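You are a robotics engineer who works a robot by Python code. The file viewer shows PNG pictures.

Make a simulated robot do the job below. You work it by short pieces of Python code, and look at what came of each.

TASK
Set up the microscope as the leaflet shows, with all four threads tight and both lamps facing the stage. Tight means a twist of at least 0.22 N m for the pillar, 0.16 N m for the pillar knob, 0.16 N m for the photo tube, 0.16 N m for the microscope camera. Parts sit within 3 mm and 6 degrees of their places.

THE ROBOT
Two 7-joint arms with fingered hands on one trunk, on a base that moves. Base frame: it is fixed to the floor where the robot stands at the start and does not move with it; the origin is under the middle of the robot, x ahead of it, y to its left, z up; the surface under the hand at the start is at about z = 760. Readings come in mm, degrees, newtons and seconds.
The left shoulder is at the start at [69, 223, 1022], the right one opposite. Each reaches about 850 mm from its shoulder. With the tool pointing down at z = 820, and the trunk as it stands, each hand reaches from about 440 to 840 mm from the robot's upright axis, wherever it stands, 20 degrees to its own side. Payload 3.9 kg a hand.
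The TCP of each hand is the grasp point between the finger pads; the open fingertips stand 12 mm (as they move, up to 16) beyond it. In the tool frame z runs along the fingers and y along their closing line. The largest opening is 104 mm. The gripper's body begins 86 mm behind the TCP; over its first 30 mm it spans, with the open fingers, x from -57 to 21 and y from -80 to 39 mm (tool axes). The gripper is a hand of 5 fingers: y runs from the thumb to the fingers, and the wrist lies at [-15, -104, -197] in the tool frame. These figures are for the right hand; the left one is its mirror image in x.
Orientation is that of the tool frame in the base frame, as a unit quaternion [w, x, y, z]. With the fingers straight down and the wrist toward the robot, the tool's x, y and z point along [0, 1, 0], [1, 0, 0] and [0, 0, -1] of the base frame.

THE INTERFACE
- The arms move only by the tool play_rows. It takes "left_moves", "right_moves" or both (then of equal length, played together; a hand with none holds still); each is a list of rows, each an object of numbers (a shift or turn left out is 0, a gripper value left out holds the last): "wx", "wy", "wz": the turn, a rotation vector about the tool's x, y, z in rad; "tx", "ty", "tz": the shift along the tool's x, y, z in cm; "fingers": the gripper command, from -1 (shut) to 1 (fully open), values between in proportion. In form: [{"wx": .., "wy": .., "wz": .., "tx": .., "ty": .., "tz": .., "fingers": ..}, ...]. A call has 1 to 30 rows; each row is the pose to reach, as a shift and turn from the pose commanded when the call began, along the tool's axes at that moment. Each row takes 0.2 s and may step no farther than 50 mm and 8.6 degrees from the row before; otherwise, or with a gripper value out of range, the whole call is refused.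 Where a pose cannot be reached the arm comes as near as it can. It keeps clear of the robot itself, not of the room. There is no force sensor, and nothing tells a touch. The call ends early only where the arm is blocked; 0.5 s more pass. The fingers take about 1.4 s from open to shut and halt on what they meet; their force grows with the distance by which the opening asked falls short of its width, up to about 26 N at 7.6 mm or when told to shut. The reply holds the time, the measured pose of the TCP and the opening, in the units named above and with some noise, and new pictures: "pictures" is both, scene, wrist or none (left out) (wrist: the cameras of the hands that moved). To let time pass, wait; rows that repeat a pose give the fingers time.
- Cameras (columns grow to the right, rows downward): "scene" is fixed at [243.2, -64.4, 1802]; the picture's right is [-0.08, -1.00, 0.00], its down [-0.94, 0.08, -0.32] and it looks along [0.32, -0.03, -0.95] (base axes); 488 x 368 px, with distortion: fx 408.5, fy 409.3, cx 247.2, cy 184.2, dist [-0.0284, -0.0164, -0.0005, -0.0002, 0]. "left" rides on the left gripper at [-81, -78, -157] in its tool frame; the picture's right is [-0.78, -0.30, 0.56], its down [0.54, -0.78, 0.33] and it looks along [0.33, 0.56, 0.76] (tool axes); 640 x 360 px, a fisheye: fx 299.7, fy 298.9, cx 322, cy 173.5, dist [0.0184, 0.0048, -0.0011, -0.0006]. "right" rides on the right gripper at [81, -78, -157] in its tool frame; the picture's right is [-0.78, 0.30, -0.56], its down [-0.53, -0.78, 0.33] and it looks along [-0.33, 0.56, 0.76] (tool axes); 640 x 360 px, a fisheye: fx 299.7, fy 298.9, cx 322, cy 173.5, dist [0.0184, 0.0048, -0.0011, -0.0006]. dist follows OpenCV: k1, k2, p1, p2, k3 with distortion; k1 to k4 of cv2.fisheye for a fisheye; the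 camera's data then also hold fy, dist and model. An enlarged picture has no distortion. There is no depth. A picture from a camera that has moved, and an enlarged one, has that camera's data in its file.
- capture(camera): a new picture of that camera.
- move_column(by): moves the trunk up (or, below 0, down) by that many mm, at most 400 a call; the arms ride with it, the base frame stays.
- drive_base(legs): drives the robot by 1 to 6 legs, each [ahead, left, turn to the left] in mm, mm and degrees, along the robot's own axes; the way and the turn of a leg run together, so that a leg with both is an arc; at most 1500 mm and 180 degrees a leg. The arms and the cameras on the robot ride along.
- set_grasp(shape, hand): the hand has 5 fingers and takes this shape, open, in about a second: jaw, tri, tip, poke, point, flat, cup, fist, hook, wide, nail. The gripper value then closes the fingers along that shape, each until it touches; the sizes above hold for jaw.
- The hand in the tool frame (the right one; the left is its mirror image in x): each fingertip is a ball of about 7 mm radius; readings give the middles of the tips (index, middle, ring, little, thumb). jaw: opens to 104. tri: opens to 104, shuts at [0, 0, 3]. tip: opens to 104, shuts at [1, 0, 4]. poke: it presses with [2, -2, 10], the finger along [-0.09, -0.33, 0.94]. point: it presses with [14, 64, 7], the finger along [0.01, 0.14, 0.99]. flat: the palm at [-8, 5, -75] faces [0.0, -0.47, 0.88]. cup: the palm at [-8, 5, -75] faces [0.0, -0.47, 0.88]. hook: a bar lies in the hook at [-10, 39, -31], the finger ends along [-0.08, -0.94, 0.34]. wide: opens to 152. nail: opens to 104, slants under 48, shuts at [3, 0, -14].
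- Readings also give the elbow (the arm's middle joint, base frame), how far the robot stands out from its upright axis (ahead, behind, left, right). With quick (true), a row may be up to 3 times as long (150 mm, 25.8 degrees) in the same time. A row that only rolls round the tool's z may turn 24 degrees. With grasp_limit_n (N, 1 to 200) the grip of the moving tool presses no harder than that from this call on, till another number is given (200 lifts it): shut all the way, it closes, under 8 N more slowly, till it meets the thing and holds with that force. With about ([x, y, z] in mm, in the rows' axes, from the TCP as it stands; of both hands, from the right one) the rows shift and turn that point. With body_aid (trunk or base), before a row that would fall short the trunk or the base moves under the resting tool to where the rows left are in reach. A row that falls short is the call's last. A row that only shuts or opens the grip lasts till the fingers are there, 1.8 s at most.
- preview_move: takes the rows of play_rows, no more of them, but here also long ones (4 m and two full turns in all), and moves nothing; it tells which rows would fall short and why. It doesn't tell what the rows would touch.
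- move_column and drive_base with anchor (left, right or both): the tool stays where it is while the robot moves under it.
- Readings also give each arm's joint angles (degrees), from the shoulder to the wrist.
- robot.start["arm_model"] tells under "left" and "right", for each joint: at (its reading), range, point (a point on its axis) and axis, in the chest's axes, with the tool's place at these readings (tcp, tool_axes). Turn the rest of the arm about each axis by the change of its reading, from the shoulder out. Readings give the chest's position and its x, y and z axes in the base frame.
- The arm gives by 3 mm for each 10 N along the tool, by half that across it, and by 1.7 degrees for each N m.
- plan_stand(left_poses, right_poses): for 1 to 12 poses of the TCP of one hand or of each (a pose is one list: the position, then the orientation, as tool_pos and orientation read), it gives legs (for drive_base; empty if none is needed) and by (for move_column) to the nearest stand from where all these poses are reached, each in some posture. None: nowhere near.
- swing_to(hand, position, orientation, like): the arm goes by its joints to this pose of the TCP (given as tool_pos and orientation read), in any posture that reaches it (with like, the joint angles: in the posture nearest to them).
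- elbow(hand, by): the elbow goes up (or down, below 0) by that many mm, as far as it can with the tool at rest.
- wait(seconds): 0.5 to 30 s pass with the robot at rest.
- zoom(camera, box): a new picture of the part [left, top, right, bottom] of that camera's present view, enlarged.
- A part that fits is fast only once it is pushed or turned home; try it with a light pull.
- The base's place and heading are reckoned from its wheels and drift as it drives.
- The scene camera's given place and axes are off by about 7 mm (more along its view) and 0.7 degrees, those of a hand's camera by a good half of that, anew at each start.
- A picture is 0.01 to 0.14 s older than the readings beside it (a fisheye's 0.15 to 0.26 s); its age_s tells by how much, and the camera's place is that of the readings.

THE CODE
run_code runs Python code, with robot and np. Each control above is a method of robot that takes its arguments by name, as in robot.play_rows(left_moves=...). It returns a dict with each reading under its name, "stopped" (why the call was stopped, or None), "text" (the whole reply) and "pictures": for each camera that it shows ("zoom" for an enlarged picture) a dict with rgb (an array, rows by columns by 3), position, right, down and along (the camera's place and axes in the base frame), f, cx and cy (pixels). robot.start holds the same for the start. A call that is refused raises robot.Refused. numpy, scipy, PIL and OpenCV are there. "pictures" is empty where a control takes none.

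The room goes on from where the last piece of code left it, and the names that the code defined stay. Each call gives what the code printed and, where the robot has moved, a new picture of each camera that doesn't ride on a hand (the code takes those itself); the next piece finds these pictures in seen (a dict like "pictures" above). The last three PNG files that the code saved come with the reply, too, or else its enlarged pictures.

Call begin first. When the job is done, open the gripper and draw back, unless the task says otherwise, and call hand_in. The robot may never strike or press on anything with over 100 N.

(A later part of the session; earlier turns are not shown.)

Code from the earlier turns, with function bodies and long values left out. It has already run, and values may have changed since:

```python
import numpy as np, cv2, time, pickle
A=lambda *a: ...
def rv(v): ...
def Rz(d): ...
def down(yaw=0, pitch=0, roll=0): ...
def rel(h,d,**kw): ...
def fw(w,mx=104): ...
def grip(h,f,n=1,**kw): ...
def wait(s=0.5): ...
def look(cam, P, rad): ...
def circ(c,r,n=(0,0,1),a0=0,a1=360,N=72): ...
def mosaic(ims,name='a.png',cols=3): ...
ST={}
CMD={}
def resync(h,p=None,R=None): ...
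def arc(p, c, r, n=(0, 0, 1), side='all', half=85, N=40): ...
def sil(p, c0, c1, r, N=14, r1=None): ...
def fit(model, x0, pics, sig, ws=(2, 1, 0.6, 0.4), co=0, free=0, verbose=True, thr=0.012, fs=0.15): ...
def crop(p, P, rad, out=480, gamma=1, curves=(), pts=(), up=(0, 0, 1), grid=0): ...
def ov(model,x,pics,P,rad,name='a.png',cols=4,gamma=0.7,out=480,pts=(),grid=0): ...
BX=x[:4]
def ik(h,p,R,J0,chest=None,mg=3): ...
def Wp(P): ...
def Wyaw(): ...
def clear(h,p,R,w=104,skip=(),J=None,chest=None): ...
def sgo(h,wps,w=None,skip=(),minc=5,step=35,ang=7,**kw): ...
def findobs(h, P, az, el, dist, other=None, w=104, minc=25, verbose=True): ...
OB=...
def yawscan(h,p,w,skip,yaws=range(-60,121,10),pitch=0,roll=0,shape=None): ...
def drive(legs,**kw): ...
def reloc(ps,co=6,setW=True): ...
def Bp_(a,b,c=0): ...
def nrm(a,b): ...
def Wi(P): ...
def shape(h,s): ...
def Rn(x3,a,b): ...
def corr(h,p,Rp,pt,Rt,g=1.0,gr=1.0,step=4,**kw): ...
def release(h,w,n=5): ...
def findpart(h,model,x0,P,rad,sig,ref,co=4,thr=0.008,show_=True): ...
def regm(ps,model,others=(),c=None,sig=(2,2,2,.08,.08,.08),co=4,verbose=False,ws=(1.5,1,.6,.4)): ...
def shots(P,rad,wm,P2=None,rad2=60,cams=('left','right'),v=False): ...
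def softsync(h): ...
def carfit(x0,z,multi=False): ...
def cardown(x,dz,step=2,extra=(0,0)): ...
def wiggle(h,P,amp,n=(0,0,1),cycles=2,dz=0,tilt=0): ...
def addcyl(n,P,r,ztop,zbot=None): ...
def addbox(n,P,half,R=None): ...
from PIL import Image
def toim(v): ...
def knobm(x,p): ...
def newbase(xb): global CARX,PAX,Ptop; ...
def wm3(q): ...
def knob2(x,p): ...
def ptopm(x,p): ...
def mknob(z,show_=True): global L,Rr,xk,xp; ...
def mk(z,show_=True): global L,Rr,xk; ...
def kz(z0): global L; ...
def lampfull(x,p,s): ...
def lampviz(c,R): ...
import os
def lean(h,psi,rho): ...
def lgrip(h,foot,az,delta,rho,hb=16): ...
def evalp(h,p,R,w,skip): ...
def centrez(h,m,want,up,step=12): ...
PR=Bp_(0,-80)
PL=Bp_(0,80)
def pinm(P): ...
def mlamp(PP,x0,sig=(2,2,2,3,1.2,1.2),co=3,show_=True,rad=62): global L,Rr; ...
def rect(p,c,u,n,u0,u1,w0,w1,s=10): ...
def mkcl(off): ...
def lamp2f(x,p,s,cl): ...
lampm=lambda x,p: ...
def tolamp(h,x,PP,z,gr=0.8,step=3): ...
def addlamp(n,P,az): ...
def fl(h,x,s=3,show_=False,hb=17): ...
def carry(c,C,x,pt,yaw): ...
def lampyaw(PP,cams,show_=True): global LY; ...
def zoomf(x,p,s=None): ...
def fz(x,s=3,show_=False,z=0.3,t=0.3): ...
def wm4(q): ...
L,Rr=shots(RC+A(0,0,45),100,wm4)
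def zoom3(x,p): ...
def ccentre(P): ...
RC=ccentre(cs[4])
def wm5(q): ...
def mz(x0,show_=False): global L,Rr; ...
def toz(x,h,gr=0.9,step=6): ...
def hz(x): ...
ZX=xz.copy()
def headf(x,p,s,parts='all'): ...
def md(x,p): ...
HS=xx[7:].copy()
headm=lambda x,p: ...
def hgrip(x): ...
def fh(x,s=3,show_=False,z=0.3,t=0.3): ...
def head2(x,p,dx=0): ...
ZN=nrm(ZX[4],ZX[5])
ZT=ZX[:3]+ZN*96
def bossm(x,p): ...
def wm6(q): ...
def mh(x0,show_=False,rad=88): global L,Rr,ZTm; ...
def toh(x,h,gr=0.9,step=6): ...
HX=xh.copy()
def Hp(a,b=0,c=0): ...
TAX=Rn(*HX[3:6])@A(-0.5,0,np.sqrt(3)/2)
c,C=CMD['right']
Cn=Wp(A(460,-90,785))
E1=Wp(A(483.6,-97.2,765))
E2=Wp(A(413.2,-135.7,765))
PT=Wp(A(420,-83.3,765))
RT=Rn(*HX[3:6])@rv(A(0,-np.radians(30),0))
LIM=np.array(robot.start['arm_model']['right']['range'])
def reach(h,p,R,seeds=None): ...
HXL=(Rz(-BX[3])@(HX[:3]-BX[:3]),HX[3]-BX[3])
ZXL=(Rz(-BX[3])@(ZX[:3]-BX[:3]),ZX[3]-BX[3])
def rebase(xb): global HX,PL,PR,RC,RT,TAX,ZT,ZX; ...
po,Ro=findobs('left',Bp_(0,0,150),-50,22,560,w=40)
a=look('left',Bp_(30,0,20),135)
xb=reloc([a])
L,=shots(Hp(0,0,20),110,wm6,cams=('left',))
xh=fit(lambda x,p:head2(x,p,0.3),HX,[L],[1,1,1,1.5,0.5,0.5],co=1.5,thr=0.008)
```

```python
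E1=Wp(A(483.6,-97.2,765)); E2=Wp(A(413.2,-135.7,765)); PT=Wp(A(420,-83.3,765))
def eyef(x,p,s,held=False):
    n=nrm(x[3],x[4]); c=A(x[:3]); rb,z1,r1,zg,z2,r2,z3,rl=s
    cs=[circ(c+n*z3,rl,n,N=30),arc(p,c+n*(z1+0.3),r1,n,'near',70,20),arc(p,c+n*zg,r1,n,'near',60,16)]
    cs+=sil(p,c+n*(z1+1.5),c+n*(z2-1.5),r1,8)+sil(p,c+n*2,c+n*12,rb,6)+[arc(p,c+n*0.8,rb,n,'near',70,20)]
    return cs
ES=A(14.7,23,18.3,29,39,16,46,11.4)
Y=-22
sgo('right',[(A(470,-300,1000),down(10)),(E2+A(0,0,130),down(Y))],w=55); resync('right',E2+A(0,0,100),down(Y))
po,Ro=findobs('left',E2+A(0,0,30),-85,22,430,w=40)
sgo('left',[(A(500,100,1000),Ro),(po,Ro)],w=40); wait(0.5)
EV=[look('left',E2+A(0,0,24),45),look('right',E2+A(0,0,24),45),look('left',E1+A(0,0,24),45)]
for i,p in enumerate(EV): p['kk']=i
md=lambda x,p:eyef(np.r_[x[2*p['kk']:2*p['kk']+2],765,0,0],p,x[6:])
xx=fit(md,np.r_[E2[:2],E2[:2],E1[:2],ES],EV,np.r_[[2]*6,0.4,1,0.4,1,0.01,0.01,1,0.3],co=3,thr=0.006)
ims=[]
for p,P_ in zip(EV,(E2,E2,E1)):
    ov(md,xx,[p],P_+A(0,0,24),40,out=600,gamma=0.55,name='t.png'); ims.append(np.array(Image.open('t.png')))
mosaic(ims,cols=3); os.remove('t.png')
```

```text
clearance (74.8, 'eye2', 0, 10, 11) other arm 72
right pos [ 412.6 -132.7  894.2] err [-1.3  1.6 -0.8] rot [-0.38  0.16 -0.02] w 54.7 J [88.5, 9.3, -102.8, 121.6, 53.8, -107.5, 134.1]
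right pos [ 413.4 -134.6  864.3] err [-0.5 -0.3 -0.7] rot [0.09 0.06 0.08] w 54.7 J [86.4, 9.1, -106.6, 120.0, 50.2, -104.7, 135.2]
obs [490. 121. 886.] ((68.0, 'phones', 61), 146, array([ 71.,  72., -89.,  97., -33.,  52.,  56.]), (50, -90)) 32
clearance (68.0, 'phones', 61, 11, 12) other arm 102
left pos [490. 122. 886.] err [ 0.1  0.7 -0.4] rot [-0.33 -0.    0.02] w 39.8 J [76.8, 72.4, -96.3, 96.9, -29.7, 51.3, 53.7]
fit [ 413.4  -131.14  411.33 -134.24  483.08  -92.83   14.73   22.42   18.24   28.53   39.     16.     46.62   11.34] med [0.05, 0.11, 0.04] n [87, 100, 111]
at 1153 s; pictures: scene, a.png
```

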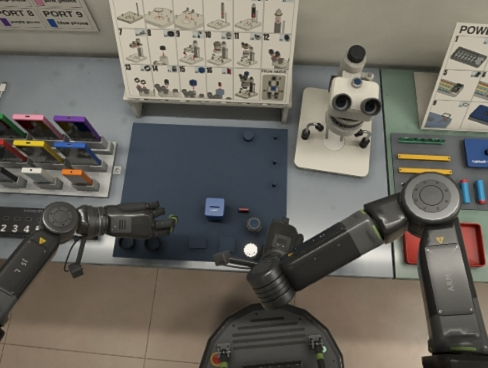

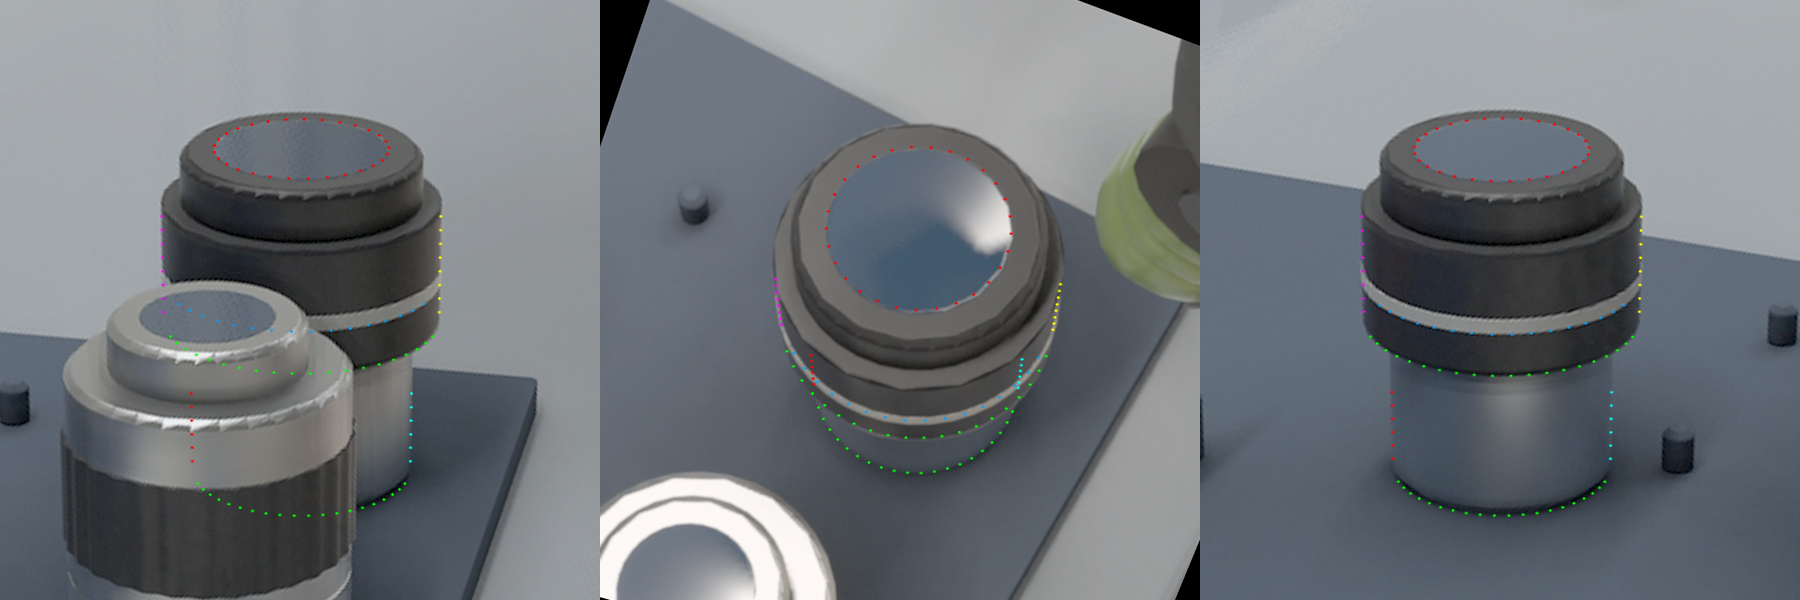

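```python
ES=xx[6:].copy(); eyem=lambda x,p:eyef(x,p,ES)
WE=A(0,0.8,3.5)
def fe(x,s=3,show_=False,z=0.3,t=0.05): return findpart('right',eyem,x,x[:3]+A(0,0,28),42,[s,s,z,t,t],(0,0,32),show_=show_,co=s+1)
def pickeye(x):
    x,m=fe(x)
    centrez('right',m,WE,25,step=15); x,m=fe(x,z=1)
    centrez('right',m,WE,0,step=8); x,m=fe(x,z=1)
    if np.abs(m-WE).max()>0.9: centrez('right',m,WE,0,step=4); x,m=fe(x,z=1)
    grip('right',fw(43),grasp_limit_n=12); grip('right',-1,n=2,grasp_limit_n=12)
    rel('right',A(0,0,25),step=6)
    return fe(x+A(0,0,25,0,0),s=2,z=1.5,t=1.5,show_=True)
x,m=pickeye(np.r_[xx[2:4],765,0,0])
```

```text
fit [ 411.23 -134.37  764.95    0.      0.  ] med [0.12] n [99] 
in tool [-0.4 -1.2 67.5] tips [[9.5, 35.0, 3.4], [-9.5, 34.8, 4.2], [0.3, -35.8, 2.6]]
right pos [ 411.1 -133.6  825.9] err [-0.8  0.3 -0.1] rot [0.09 0.06 0.08] w 54.7 J [82.9, 8.1, -111.3, 117.0, 45.5, -101.7, 136.7]
fit [ 411.22 -135.71  764.8    -0.      0.01] med [0.17] n [108] 
in tool [-0.5  0.6 28.8] tips [[9.5, 35.0, 3.4], [-9.5, 34.8, 4.2], [0.3, -35.8, 2.6]]
right pos [ 410.8 -134.3  801. ] err [-0.7 -0.1  0.3] rot [0.09 0.06 0.08] w 54.7 J [80.3, 7.9, -113.6, 114.9, 42.3, -100.1, 137.1]
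fit [ 410.48 -134.87  764.57   -0.      0.02] med [0.16] n [110] 
in tool [1.2 0.2 4.3] tips [[9.5, 35.0, 3.4], [-9.5, 34.8, 4.2], [0.3, -35.8, 2.6]]
right pos [ 411.6 -133.   800.8] err [ 0.3 -0.1  1. ] rot [0.13 0.22 0.08] w 54.7 J [80.1, 7.7, -113.6, 114.6, 42.2, -100.0, 137.0]
fit [ 411.07 -133.83  764.45   -0.      0.02] med [0.17] n [109] 
in tool [-0.2  0.8  3.6] tips [[9.5, 35.0, 3.4], [-9.5, 34.8, 4.2], [0.3, -35.8, 2.6]]
right width 42.8 tips [[9.6, 28.1, 4.1], [-8.2, 27.9, 2.7], [-24.6, -7.5, -54.7], [-36.8, -8.8, -60.9], [0.0, -28.0, 3.2]]
right width 31.8 tips [[8.7, 22.5, 4.8], [-8.4, 22.8, 2.8], [-24.7, -7.0, -59.9], [-36.4, -7.9, -66.4], [-0.5, -22.7, 3.2]]
right pos [ 410.3 -133.6  825.5] err [-1.  -0.7  0.7] rot [0.09 0.06 0.08] w 31.4 J [82.0, 8.4, -110.8, 117.2, 44.7, -102.3, 136.3]
fit [ 411.24 -134.63  789.31   -0.38    0.08] med [0.1] n [90] 
in tool [-0.   0.6  3.3] tips [[8.4, 21.6, 3.9], [-8.9, 23.0, 3.3], [-0.1, -21.7, 2.8]]
at 1164 s; pictures: scene, a.png
```

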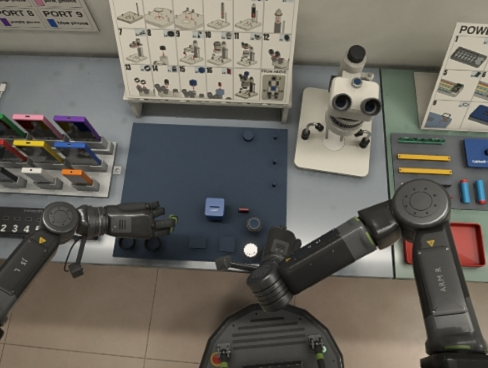

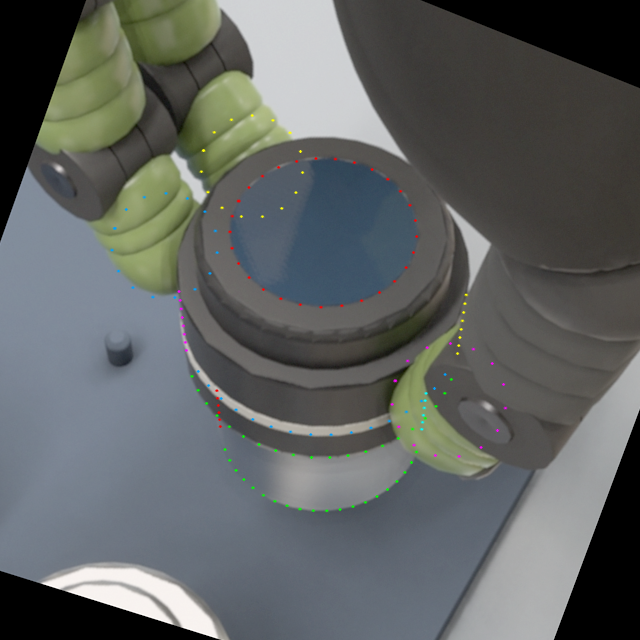

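```python
del OB['eye2']
HX=np.r_[705.3,-333.0,971.05,-13.52,-0.1,0]; HXL=(Rz(-BX[3])@(HX[:3]-BX[:3]),HX[3]-BX[3]); RT=Rn(*HX[3:6])@rv(A(0,-np.radians(30),0)); TAX=RT[:,2]
def mouth(sy): return Hp(HS[6],sy*HS[7],HS[8])
M=mouth(1); Rp=RT@down(35)
c,C=CMD['right']
sgo('left',[(A(520,180,1000),CMD['left'][1])],w=40)
sgo('right',[(c+A(0,0,60),C),(A(480,-200,1000),down(10)),(A(540,-260,1120),Rp),(M+TAX*(35.3+40),Rp)],w=33)
resync('right',M+TAX*(35.3+16),Rp)
po,Ro=findobs('left',M+A(10,0,-25),-72,8,470,w=40)
sgo('left',[(po,Ro)],w=40)
```

```text
clearance (81.4, 'phones', 61, 0, 4) other arm 138
left pos [519.2 180.1 998.4] err [-0.8  0.1 -1.6] rot [-0.24 -0.12  0.06] w 39.8 J [89.7, 74.1, -91.9, 87.9, -30.5, 69.1, 64.0]
clearance (48.0, 'tube', 40, 0, 15) other arm 181
right pos [ 630.7 -284.  1119.8] err [-0.9 -0.5  0.8] rot [-0.11  0.05 -0.07] w 31.4 J [111.9, 47.5, -97.8, 114.0, 45.5, -61.4, 54.5]
right pos [ 645.8 -287.  1101.9] err [ 2.5 -0.7  3.7] rot [ 0.02 -0.2  -0.09] w 31.3 J [109.0, 47.4, -97.4, 112.5, 42.7, -59.9, 54.5]
obs [ 666.   27. 1025.] ((156.6, 'phones', 70), 252, array([ 92.,  45., -97.,  67., -13.,  51.,  86.]), (50, -90)) 60
clearance (121.8, 'phones', 43, 0, 7) other arm 257
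left pos [ 664.4   28.4 1024.3] err [-1.2  1.3 -0.7] rot [-0.37 -0.1   0.13] w 39.8 J [90.5, 46.2, -94.4, 67.5, -14.4, 51.5, 86.9]
at 1172 s; pictures: scene
```

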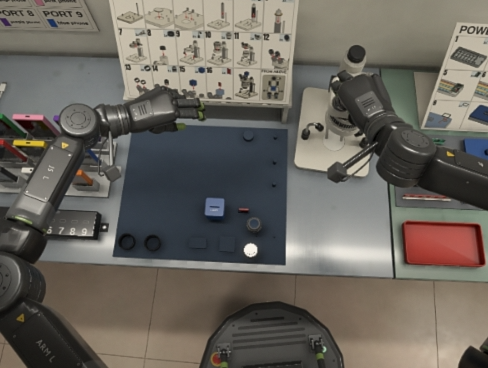

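```python
def tf(x,M):
    n=RT@nrm(x[3],x[4]); return np.r_[M+RT@x[:3],np.degrees(np.arctan(n[:2]/n[2]))]
OCC={}
def wmh(q):
    R=Rn(*HX[3:6]); cs=headm(HX,q); keep=[]
    if q['cam']=='left': return cs+head2(HX,q,0.3)[-3:]+bossm(ZT,q)
    return cs
def shots2(P,rad,cams=('left','right'),wm=None,v=False):
    wait(0.5); out=[]
    for c in cams:
        a=look(c,Hp(-10,0,40),100); b=look(c,P,rad)
        regm([a,b],wm or wmh,c=Hp(-20,0,60),verbose=v,sig=(2.5,2.5,2.5,.08,.08,.08),ws=(2,1.4,1,.6,.4)); ST['reg_'+c]=a; out+=[b]
    return out
def me(M,x0,show_=False,model=None,sig=(2,2,2,1.5,1.5),co=3,rad=48,up=20):
    global L,Rr
    model=model or eyem
    Cn=M+TAX*(x0[2]/2+up/2)
    L,Rr=shots2(Cn,rad+4,v=show_)
    x=fit(lambda x,p:model(tf(x,M),p),x0,[L,Rr],sig,co=co,thr=0.007,verbose=True)
    if show_: ov(lambda x,p:model(tf(x,M),p)+headm(HX,p),x,[L,Rr],Cn,rad,out=800,gamma=0.5)
    return x
xe=me(M,A(2,0,18,0,0),True,rad=55,up=30,co=4)
```

```text
fit [ 0.3  -0.68 -0.18  0.01 -0.01 -0.02] med [0.23, 0.14] n [236, 97] 
fit [ 0.18 -0.12 -0.23  0.03  0.01 -0.03] med [0.09, 0.12] n [98, 96] 
fit [ 3.63 -0.25 14.46 -0.64  0.5 ] med [0.15, 0.15] n [81, 84]
at 1173 s; pictures: scene, a.png
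```

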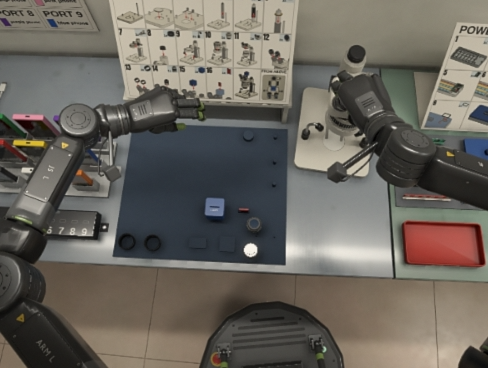

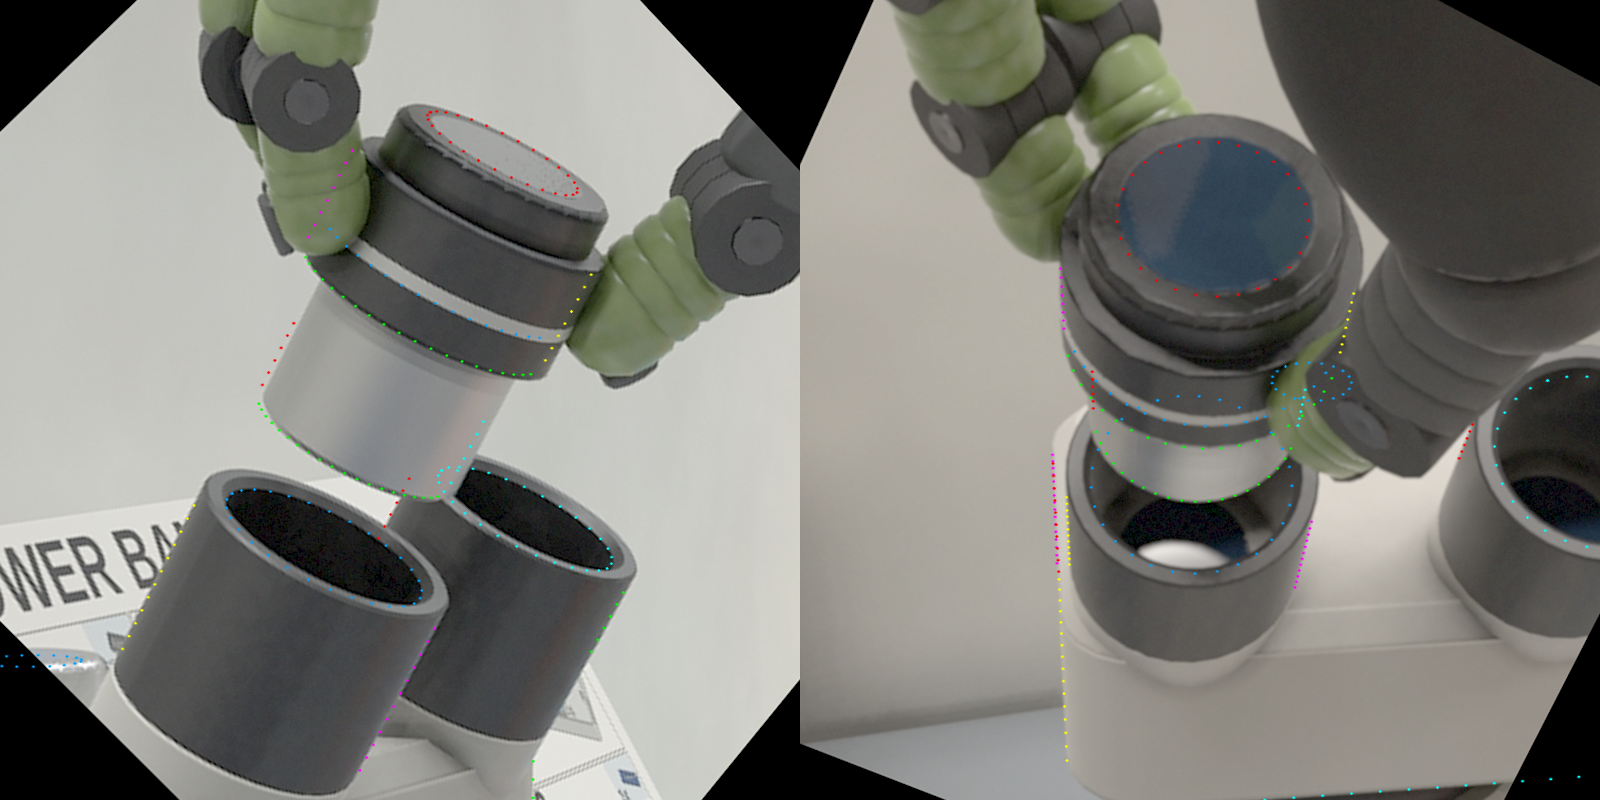

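```python
def toe(M,x,h,gr=0.8,step=4,h_='right',g=1.0):
    corr(h_,M+RT@x[:3],RT@Rn(0,x[3],x[4]),M+RT@A(x[0]*(1-g),x[1]*(1-g),h),RT,gr=gr,step=step); return A(0,0,h,0,0)
def eye2m(x,p):
    n=nrm(x[3],x[4]); c=A(x[:3]); cs=eyem(x,p)
    if p['cam']=='left': cs=cs+sil(p,c+n*12,c+n*19,ES[0],8)+sil(p,c+n*41,c+n*45,15.8,4)
    return cs
xe=fit(lambda x,p:eye2m(tf(x,M),p),xe+A(-0.6,0,0,0,0),[L,Rr],(1,1,1,1,1),thr=0.007)
xe=me(M,toe(M,xe,5),model=eye2m)
xe=me(M,toe(M,xe,2),True,model=eye2m,up=35)
```

```text
fit [ 3.04 -0.51 14.45 -0.83  0.7 ] med [0.14, 0.26] n [114, 58] 
right pos [ 647.  -285.2 1090.5] err [1.3 1.5 1.7] rot [-0.08  0.01  0.02] w 31.3 J [107.7, 47.6, -97.5, 112.3, 42.2, -58.7, 54.7]
fit [-0.18  0.6   6.67 -0.31  0.44] med [0.2, 0.18] n [130, 52] 
right pos [ 647.7 -288.7 1086.1] err [-0.4 -0.6  1.2] rot [ 0.02 -0.14 -0.24] w 31.3 J [106.9, 47.9, -97.5, 111.9, 41.5, -57.9, 55.0]
fit [ 0.34 -0.7  -0.14  0.02 -0.   -0.01] med [0.26, 0.19] n [226, 80] 
fit [-0.17 -0.08  0.09  0.03  0.   -0.  ] med [0.14, 0.16] n [95, 90] 
fit [-1.    0.27  1.46  0.3   0.27] med [0.16, 0.16] n [129, 83]
at 1176 s; pictures: scene, a.png
```

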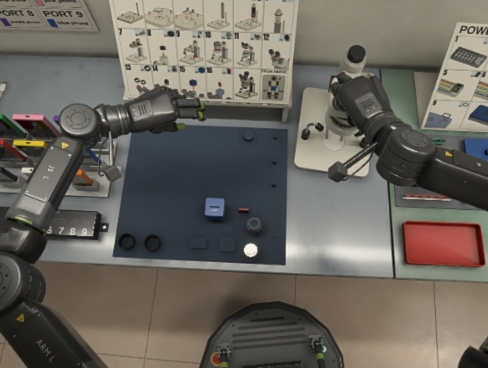

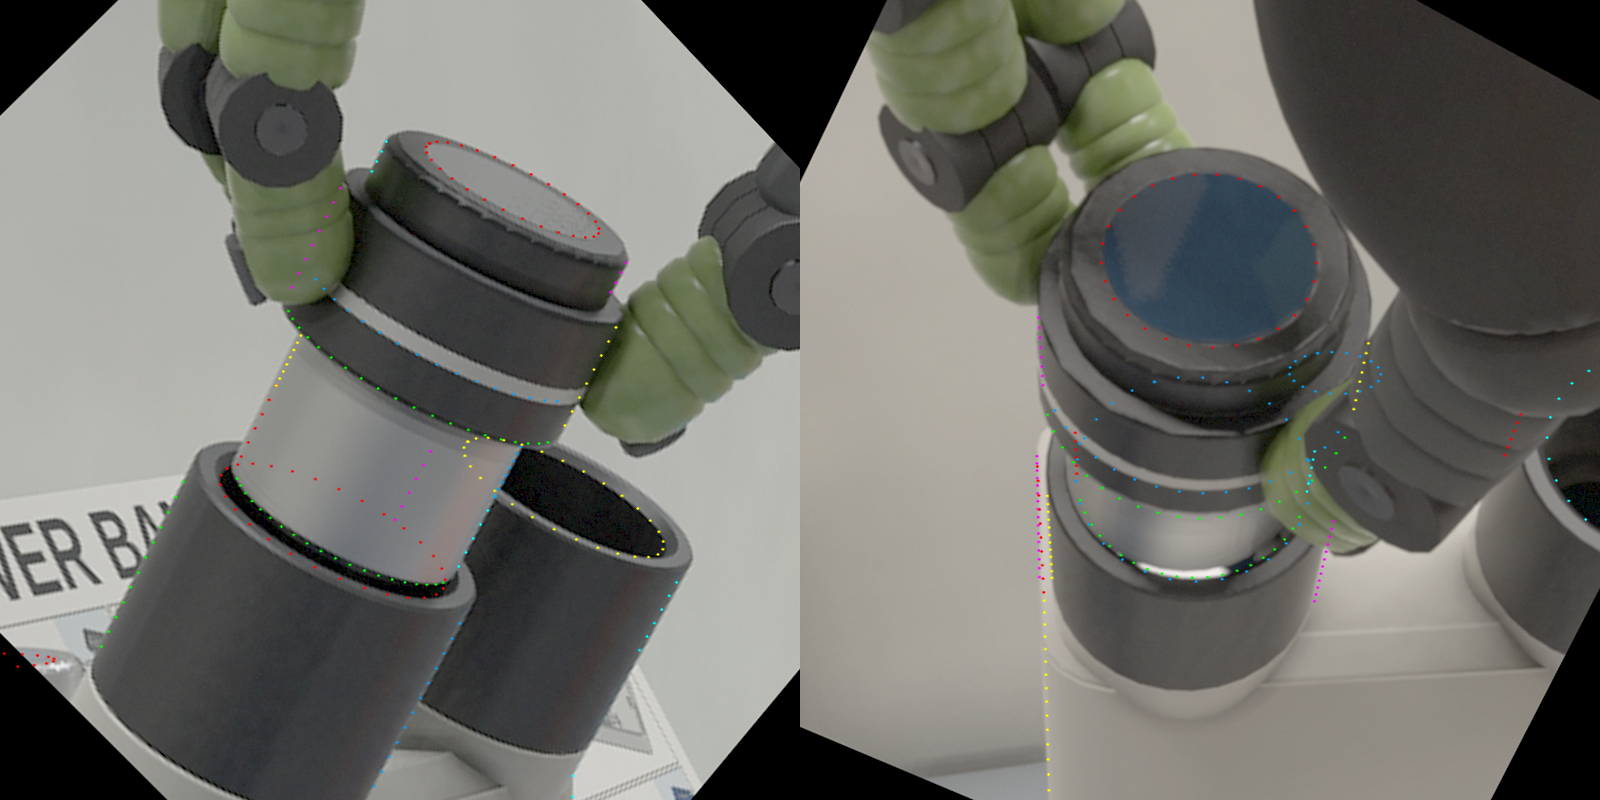

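```python
xe=me(M,toe(M,xe,-3.5,gr=0.5,step=2,g=0.7),model=eye2m,up=45)
if xe[2]<-2:
    xe=me(M,toe(M,xe,-12,gr=0.5,step=3,g=0.5),model=eye2m,up=45)
    if xe[2]<-10: xe=me(M,toe(M,xe,-21,gr=0.5,step=3,g=0.5),True,model=eye2m,up=45)
```

```text
right pos [ 652.1 -287.8 1081.5] err [1.2 1.3 0.6] rot [-0.08  0.19 -0.32] w 31.4 J [106.3, 47.8, -97.6, 111.4, 41.0, -57.3, 54.9]
fit [ 0.82 -1.15 -3.31 -0.02  1.23] med [0.17, 0.19] n [90, 64] 
right pos [ 655.  -290.6 1072.4] err [ 0.1 -0.8 -0.8] rot [-0.1   0.14  0.2 ] w 30.6 J [105.0, 48.1, -97.6, 110.8, 39.8, -55.7, 55.0]
fit [  0.63  -0.72 -12.84  -1.08   0.29] med [0.11, 0.16] n [97, 51] 
right pos [ 658.3 -291.3 1067.1] err [-0.6 -0.8  1. ] rot [ 0.26  0.26 -0.04] w 31.1 J [104.1, 47.9, -97.6, 109.7, 39.9, -54.6, 55.0]
fit [-0.   -0.24  0.09 -0.   -0.02 -0.02] med [0.23, 0.18] n [217, 78] 
fit [ 0.86  0.03 -0.64  0.01 -0.01 -0.  ] med [0.17, 0.11] n [76, 71] 
fit [  3.2   -0.35 -20.51  -2.29   0.52] med [0.26, 0.2] n [74, 53]
at 1181 s; pictures: scene, a.png
```

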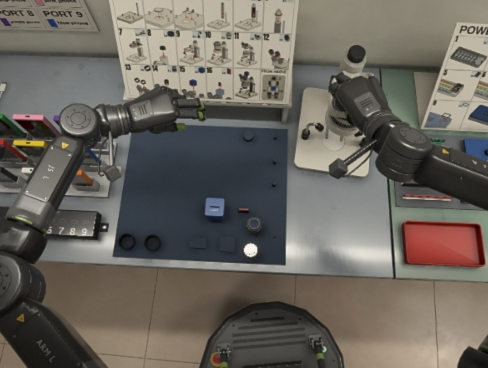

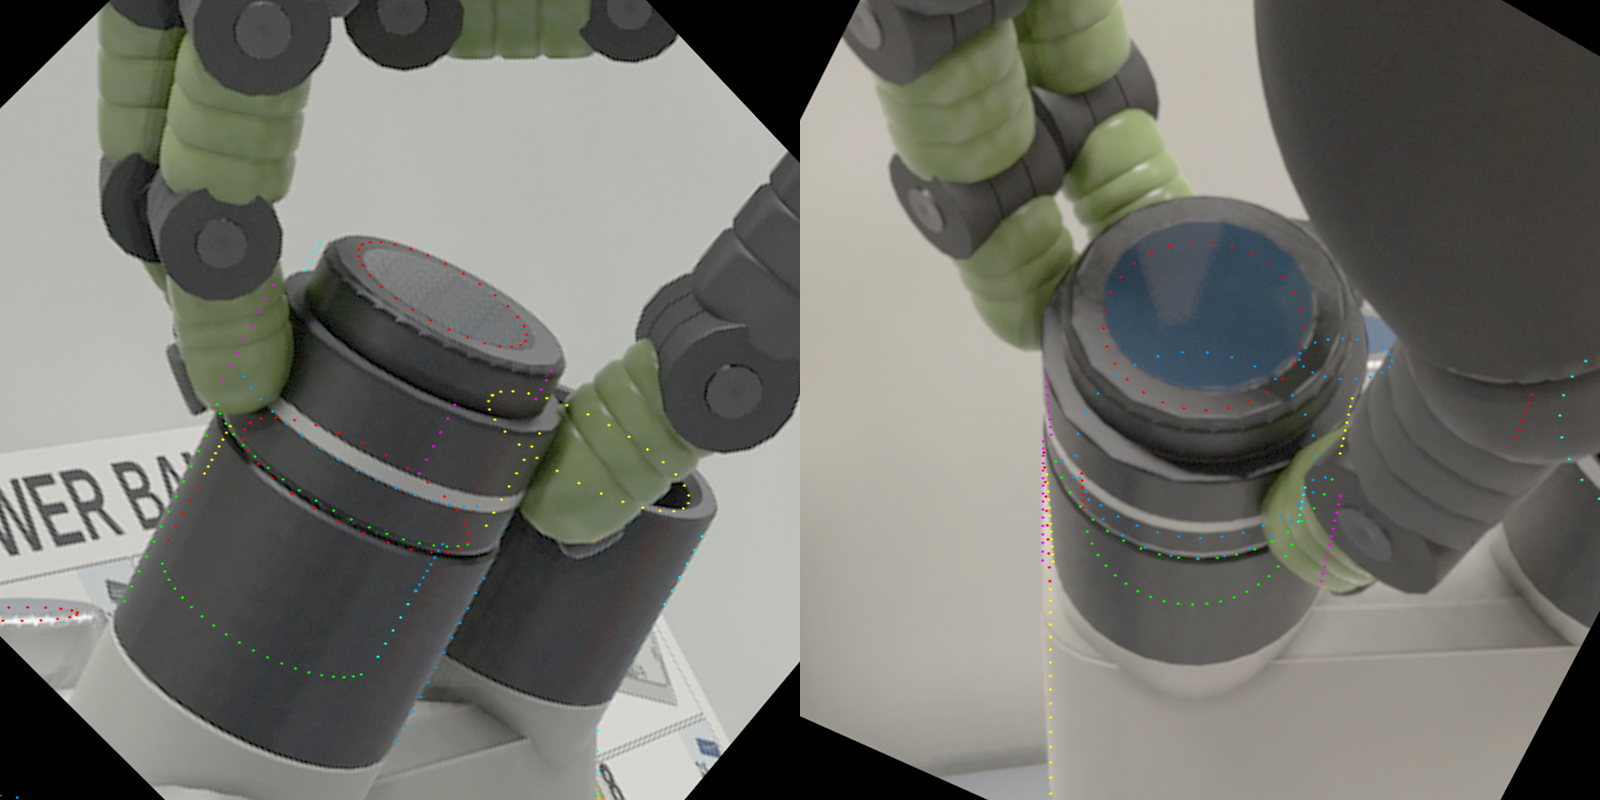

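```python
def eye3m(x,p):
    n=nrm(x[3],x[4]); c=A(x[:3]); rb,z1,r1,zg,z2,r2,z3,rl=ES
    cs=[circ(c+n*z3,rl,n,N=30),arc(p,c+n*zg,r1,n,'near',60,16),arc(p,c+n*(zg+2.1),r1,n,'near',60,16)]+sil(p,c+n*(z1+1.5),c+n*(z2-1.5),r1,8)
    if p['cam']=='left': cs+=sil(p,c+n*41,c+n*45,15.8,4)
    return cs
rel('right',-TAX*3.8,step=2)
xe=me(M,A(0,0,-22.3,0,0),model=eye3m,up=55,sig=(0.7,0.7,1.5,0.5,0.5),co=1.5)
rel('right',TAX*1.8,step=2)
release('right',50,n=4)
xe=me(M,xe,True,model=eye3m,up=55,sig=(0.7,0.7,1.5,0.5,0.5),co=1.5)
```

```text
right pos [ 659.8 -290.6 1065.8] err [-1.   0.3  2.9] rot [ 0.15  0.05 -0.12] w 31.1 J [103.8, 47.9, -97.6, 109.4, 39.5, -54.3, 55.0]
fit [  1.26   0.26 -21.13   0.45   0.12] med [0.19, 0.16] n [41, 54] 
right pos [ 659.3 -290.7 1065.7] err [-0.6  0.   1.3] rot [ 0.2  -0.    0.06] w 31.5 J [103.8, 47.9, -97.6, 109.5, 39.6, -54.4, 54.9]
right width 50.2
fit [ 0.18 -0.47 -0.03 -0.02 -0.01 -0.01] med [0.21, 0.12] n [210, 63] 
fit [-2.28  0.54  1.63  0.01 -0.   -0.01] med [0.19, 0.09] n [82, 82] 
fit [  0.2    0.32 -21.15  -0.1    0.19] med [0.25, 0.09] n [76, 78]
at 1186 s; pictures: scene, a.png
```

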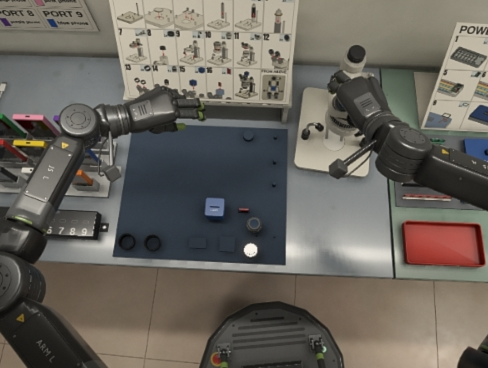

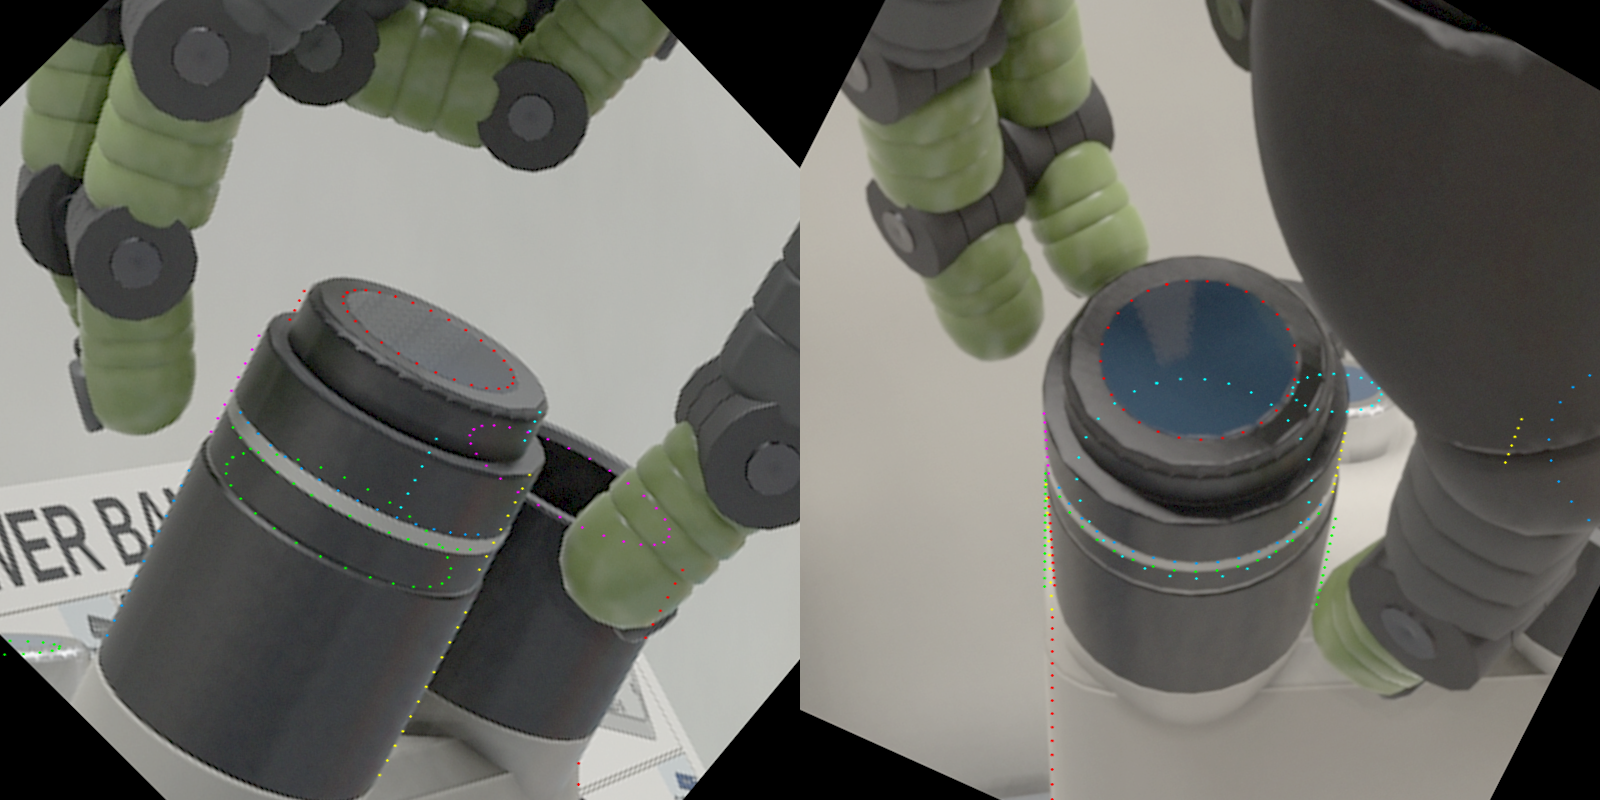

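```python
rel('right',TAX*55,step=15)
def addeye(n,M,top=24):
    for k,d in enumerate((top-16,top-6)): P_=M+TAX*d; addcyl(n+str(k),P_,17 if top<30 else 20,P_[2]+13,P_[2]-13)
addeye('eyeL',M)
ys=yawscan('right',E1+A(0,0,35),50,('eye1','mat','table'),yaws=range(70,126,10),shape='tri')
Y=98
c,C=CMD['right']
sgo('right',[(A(540,-230,1100),RT@down(50)),(A(490,-130,980),down(85)),(E1+A(0,0,130),down(Y))],w=50); resync('right',E1+A(0,0,100),down(Y))
x,m=pickeye(np.r_[E1,0,0])
```

```text
right pos [ 632.  -283.8 1113.2] err [-1.1  0.5  1.2] rot [ 0.15  0.05 -0.12] w 50.2 J [108.0, 48.9, -94.7, 113.9, 45.4, -59.9, 53.4]
[(70, 6.6, 'card'), (80, 12.4, 'card'), (90, 18.4, 'card'), (100, 24.2, 'card'), (110, 21.5, 'tube'), (120, 14.5, 'tube')]
clearance (34.0, 'eyeL1', 10, 0, 16) other arm 139
right pos [482.5 -95.5 894.7] err [-1.6 -0.1 -0.3] rot [-0.11 -0.01  0.02] w 50.5 J [87.1, 24.6, -97.0, 94.3, 105.7, -49.2, -36.3]
right pos [484.2 -94.4 864.1] err [ 0.1  1.  -0.9] rot [ 0.    0.   -0.09] w 50.5 J [86.3, 23.5, -101.2, 92.1, 106.9, -45.2, -39.2]
fit [480.48 -96.03 764.94  -0.    -0.01] med [0.14] n [107] 
in tool [ 1.8 -1.2 67.3] tips [[9.0, 31.6, 3.9], [-8.7, 32.2, 2.9], [-0.1, -33.5, 3.5]]
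right pos [483.4 -97.2 826.4] err [0.8 0.4 0.2] rot [0.   0.   0.02] w 50.5 J [81.8, 22.9, -101.9, 89.6, 104.7, -43.2, -41.8]
fit [481.38 -95.16 764.88  -0.01  -0.01] med [0.14] n [108] 
in tool [ 0.6  1.7 29.5] tips [[9.0, 31.6, 3.9], [-8.7, 32.2, 2.9], [-0.1, -33.5, 3.5]]
right pos [482.8 -97.1 799.6] err [ 1.  -0.2 -0.6] rot [ 0.    0.   -0.09] w 50.5 J [80.0, 21.9, -103.9, 87.6, 104.8, -40.7, -43.8]
fit [481.26 -95.92 764.83  -0.01  -0.01] med [0.17] n [110] 
in tool [-0.4  0.9  2.9] tips [[9.0, 31.6, 3.9], [-8.7, 32.2, 2.9], [-0.1, -33.5, 3.5]]
right width 42.4 tips [[9.4, 29.9, 4.3], [-8.9, 29.4, 4.4], [-25.4, -6.8, -56.8], [-35.9, -8.7, -61.5], [-0.2, -28.1, 3.4]]
right width 30.1 tips [[9.5, 22.0, 4.2], [-9.3, 22.7, 3.5], [-24.6, -6.6, -60.5], [-36.0, -7.8, -66.5], [-0.2, -23.2, 3.0]]
right pos [482.8 -94.9 824.4] err [ 1.   2.  -0.8] rot [ 0.    0.   -0.09] w 30.2 J [82.4, 22.7, -102.7, 90.0, 104.8, -42.4, -41.2]
fit [480.81 -95.34 790.32  -0.1   -0.87] med [0.08] n [88] 
in tool [-0.7  0.3  2.4] tips [[7.1, 22.1, 3.9], [-8.7, 22.1, 4.6], [-0.2, -23.2, 3.0]]
at 1200 s; pictures: scene, a.png
```

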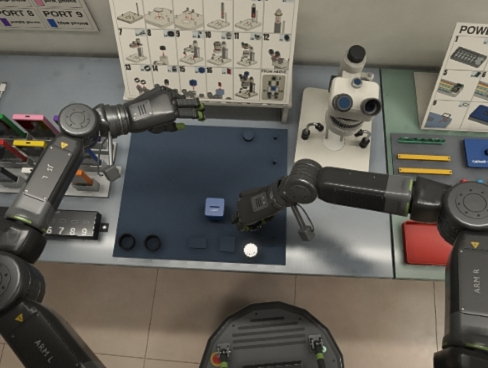

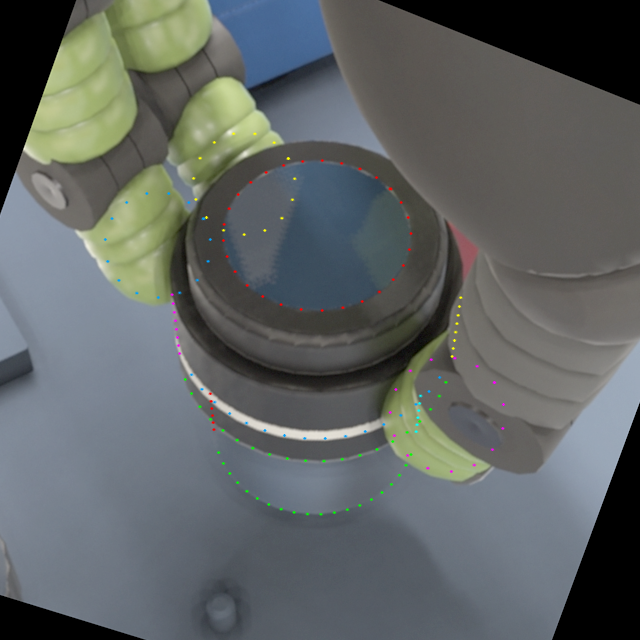

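```python
del OB['eye1']
M=mouth(-1); Rp=RT@down(28)
print(clear('right',M+TAX*13,Rp,50,('tubeR0','tubeR1','tubeR2')))
c,C=CMD['right']
sgo('right',[(c+A(0,0,70),C),(A(490,-200,1010),down(70)),(A(540,-320,1130),Rp),(M+TAX*(35.3+45),Rp)],w=33)
resync('right',M+TAX*(35.3+16),Rp)
po,Ro=findobs('left',M+A(10,15,-25),-58,8,490,w=40)
sgo('left',[(po,Ro)],w=40)
ML=mouth(1); XL=tf(A(0.1,0.2,-21.4,0,0),ML)
def wmh(q):
    cs=headm(HX,q)
    k=[i for i in range(len(cs))]
    sy=np.sign((Rn(*HX[3:6]).T@(q['o']-HX[:3]))[1]); drop=0 if sy>0 else 3
    cs=[c for i,c in enumerate(cs) if i!=drop]+eye3m(XL,q)
    if q['cam']=='left': return cs+head2(HX,q,0.3)[-3:]+bossm(ZT,q)
    return cs
xe=me(M,A(1.5,0,16,0,0),True,model=eye2m,rad=58,up=30,co=4)
```

```text
(18.7, 'eyeL1', 4)
clearance (46.9, 'eyeL1', 0, 18, 19) other arm 143
right pos [ 615.3 -343.2 1124. ] err [ 0.7 -0.1  0.7] rot [-0.13  0.19  0.03] w 30.3 J [116.7, 56.9, -103.2, 119.6, 44.4, -60.5, 59.3]
right pos [ 628.6 -346.1 1097.8] err [-0.2  0.4 -0.4] rot [-0.16  0.37  0.09] w 30.5 J [111.8, 56.7, -101.1, 117.6, 41.0, -59.2, 59.1]
obs [ 551.  -19. 1009.] ((170.0, 'cam', 40), 249, array([  96.,   62., -106.,  110.,  -18.,   13.,  108.]), (50, -90)) 60
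clearance (156.9, 'phones', 70, 0, 4) other arm 249
left pos [ 550.4  -18.4 1008.7] err [-0.7  0.3 -0.3] rot [-0.12  0.07 -0.07] w 39.8 J [95.9, 62.3, -105.9, 110.1, -17.5, 13.2, 107.2]
fit [-0.25  0.35  0.05 -0.06 -0.06 -0.05] med [0.24, 0.16] n [312, 139] 
fit [ 0.28 -0.04 -0.26  0.01  0.02 -0.01] med [0.19, 0.14] n [174, 159] 
fit [ 2.32  0.03 14.44  1.05 -0.49] med [0.14, 0.17] n [127, 99]
at 1209 s; pictures: scene, a.png
```

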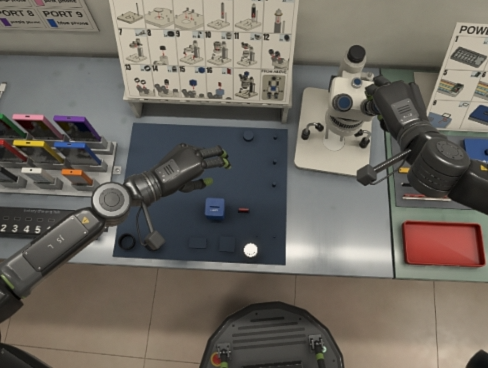

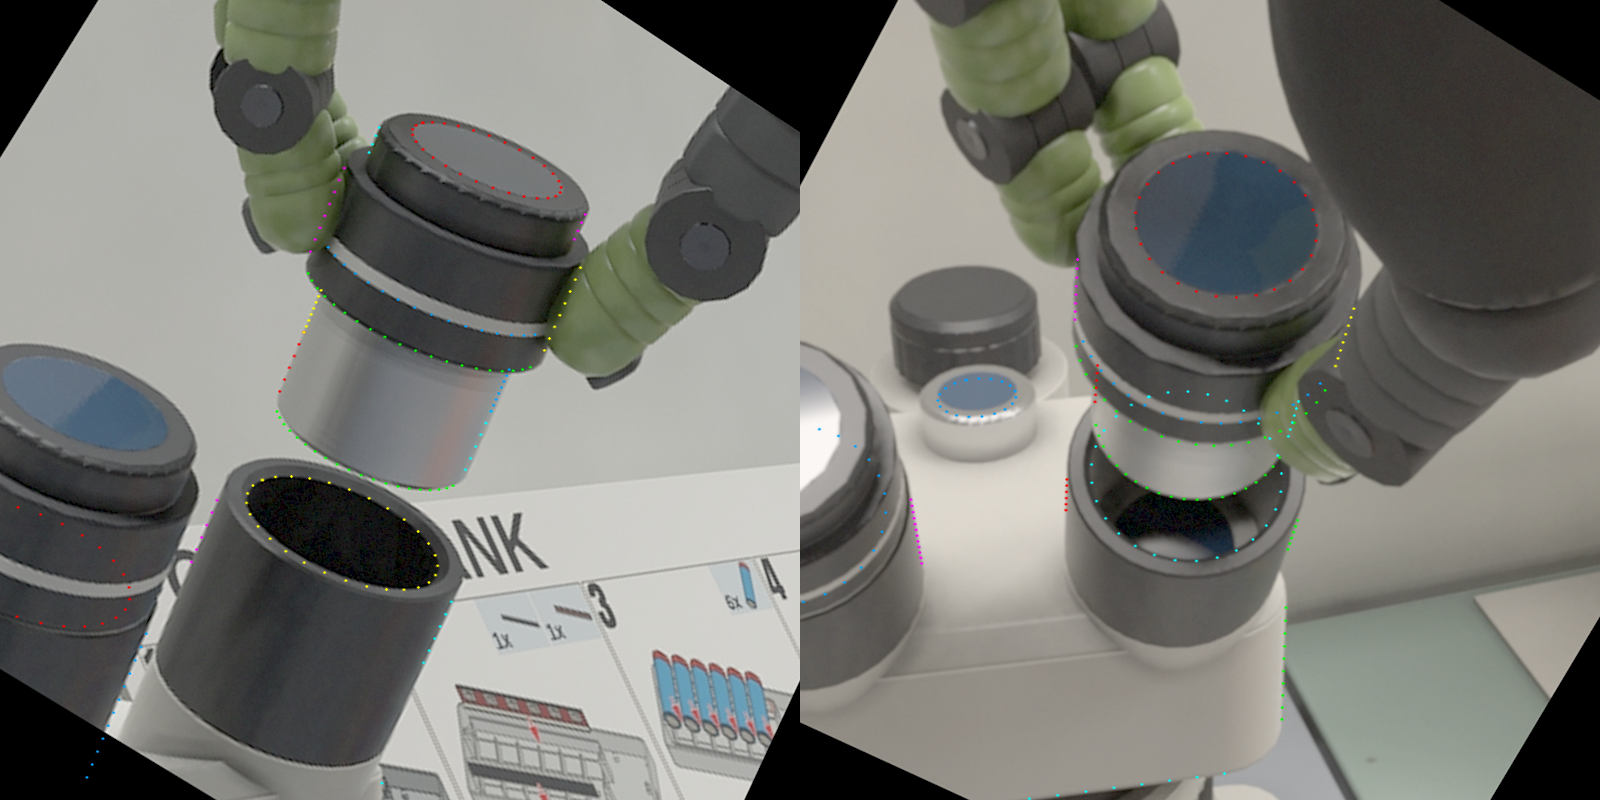

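```python
xe=me(M,toe(M,xe,5),model=eye2m,up=35)
xe=me(M,toe(M,xe,2),model=eye2m,up=35)
if np.hypot(*xe[:2])>1.1: xe=me(M,toe(M,xe,2,g=0.8),model=eye2m,up=35)
xe=me(M,toe(M,xe,-3.5,gr=0.5,step=2,g=0.7),True,model=eye3m,up=45,sig=(1,1,1.5,0.7,0.7),co=2)
```

```text
right pos [ 630.9 -348.1 1088.7] err [-0.2 -1.2  0.1] rot [-0.16 -0.01  0.18] w 30.1 J [110.1, 56.8, -101.4, 118.0, 37.7, -58.9, 60.3]
fit [-0.28 -0.74  5.36  0.18 -0.31] med [0.13, 0.14] n [133, 97] 
right pos [ 633.3 -347.2 1085.7] err [ 0.2 -0.8 -0. ] rot [0.09 0.08 0.31] w 30.1 J [109.7, 56.4, -101.4, 117.5, 37.3, -58.7, 60.5]
fit [-0.13  1.3   2.17 -0.34 -0.34] med [0.14, 0.11] n [133, 97] 
right pos [ 632.3 -347.  1085.5] err [-0.9  0.3 -0.2] rot [ 0.23 -0.27 -0.08] w 30.5 J [109.7, 56.3, -101.4, 117.6, 37.2, -59.4, 60.8]
fit [-0.   -0.35  2.38 -0.49  0.24] med [0.15, 0.2] n [134, 94] 
right pos [ 636.3 -348.2 1080.5] err [ 0.1 -0.3 -0.2] rot [ 0.14  0.19 -0.1 ] w 30.3 J [109.1, 56.0, -101.4, 116.7, 37.5, -58.8, 60.4]
fit [-0.29  0.42  0.09 -0.03 -0.07 -0.03] med [0.23, 0.16] n [291, 120] 
fit [-0.    0.02 -0.06  0.03 -0.01  0.01] med [0.18, 0.1] n [171, 100] 
fit [ 0.09  0.   -3.41  0.21 -0.05] med [0.11, 0.08] n [82, 68]
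at 1214 s; pictures: scene, a.png
```

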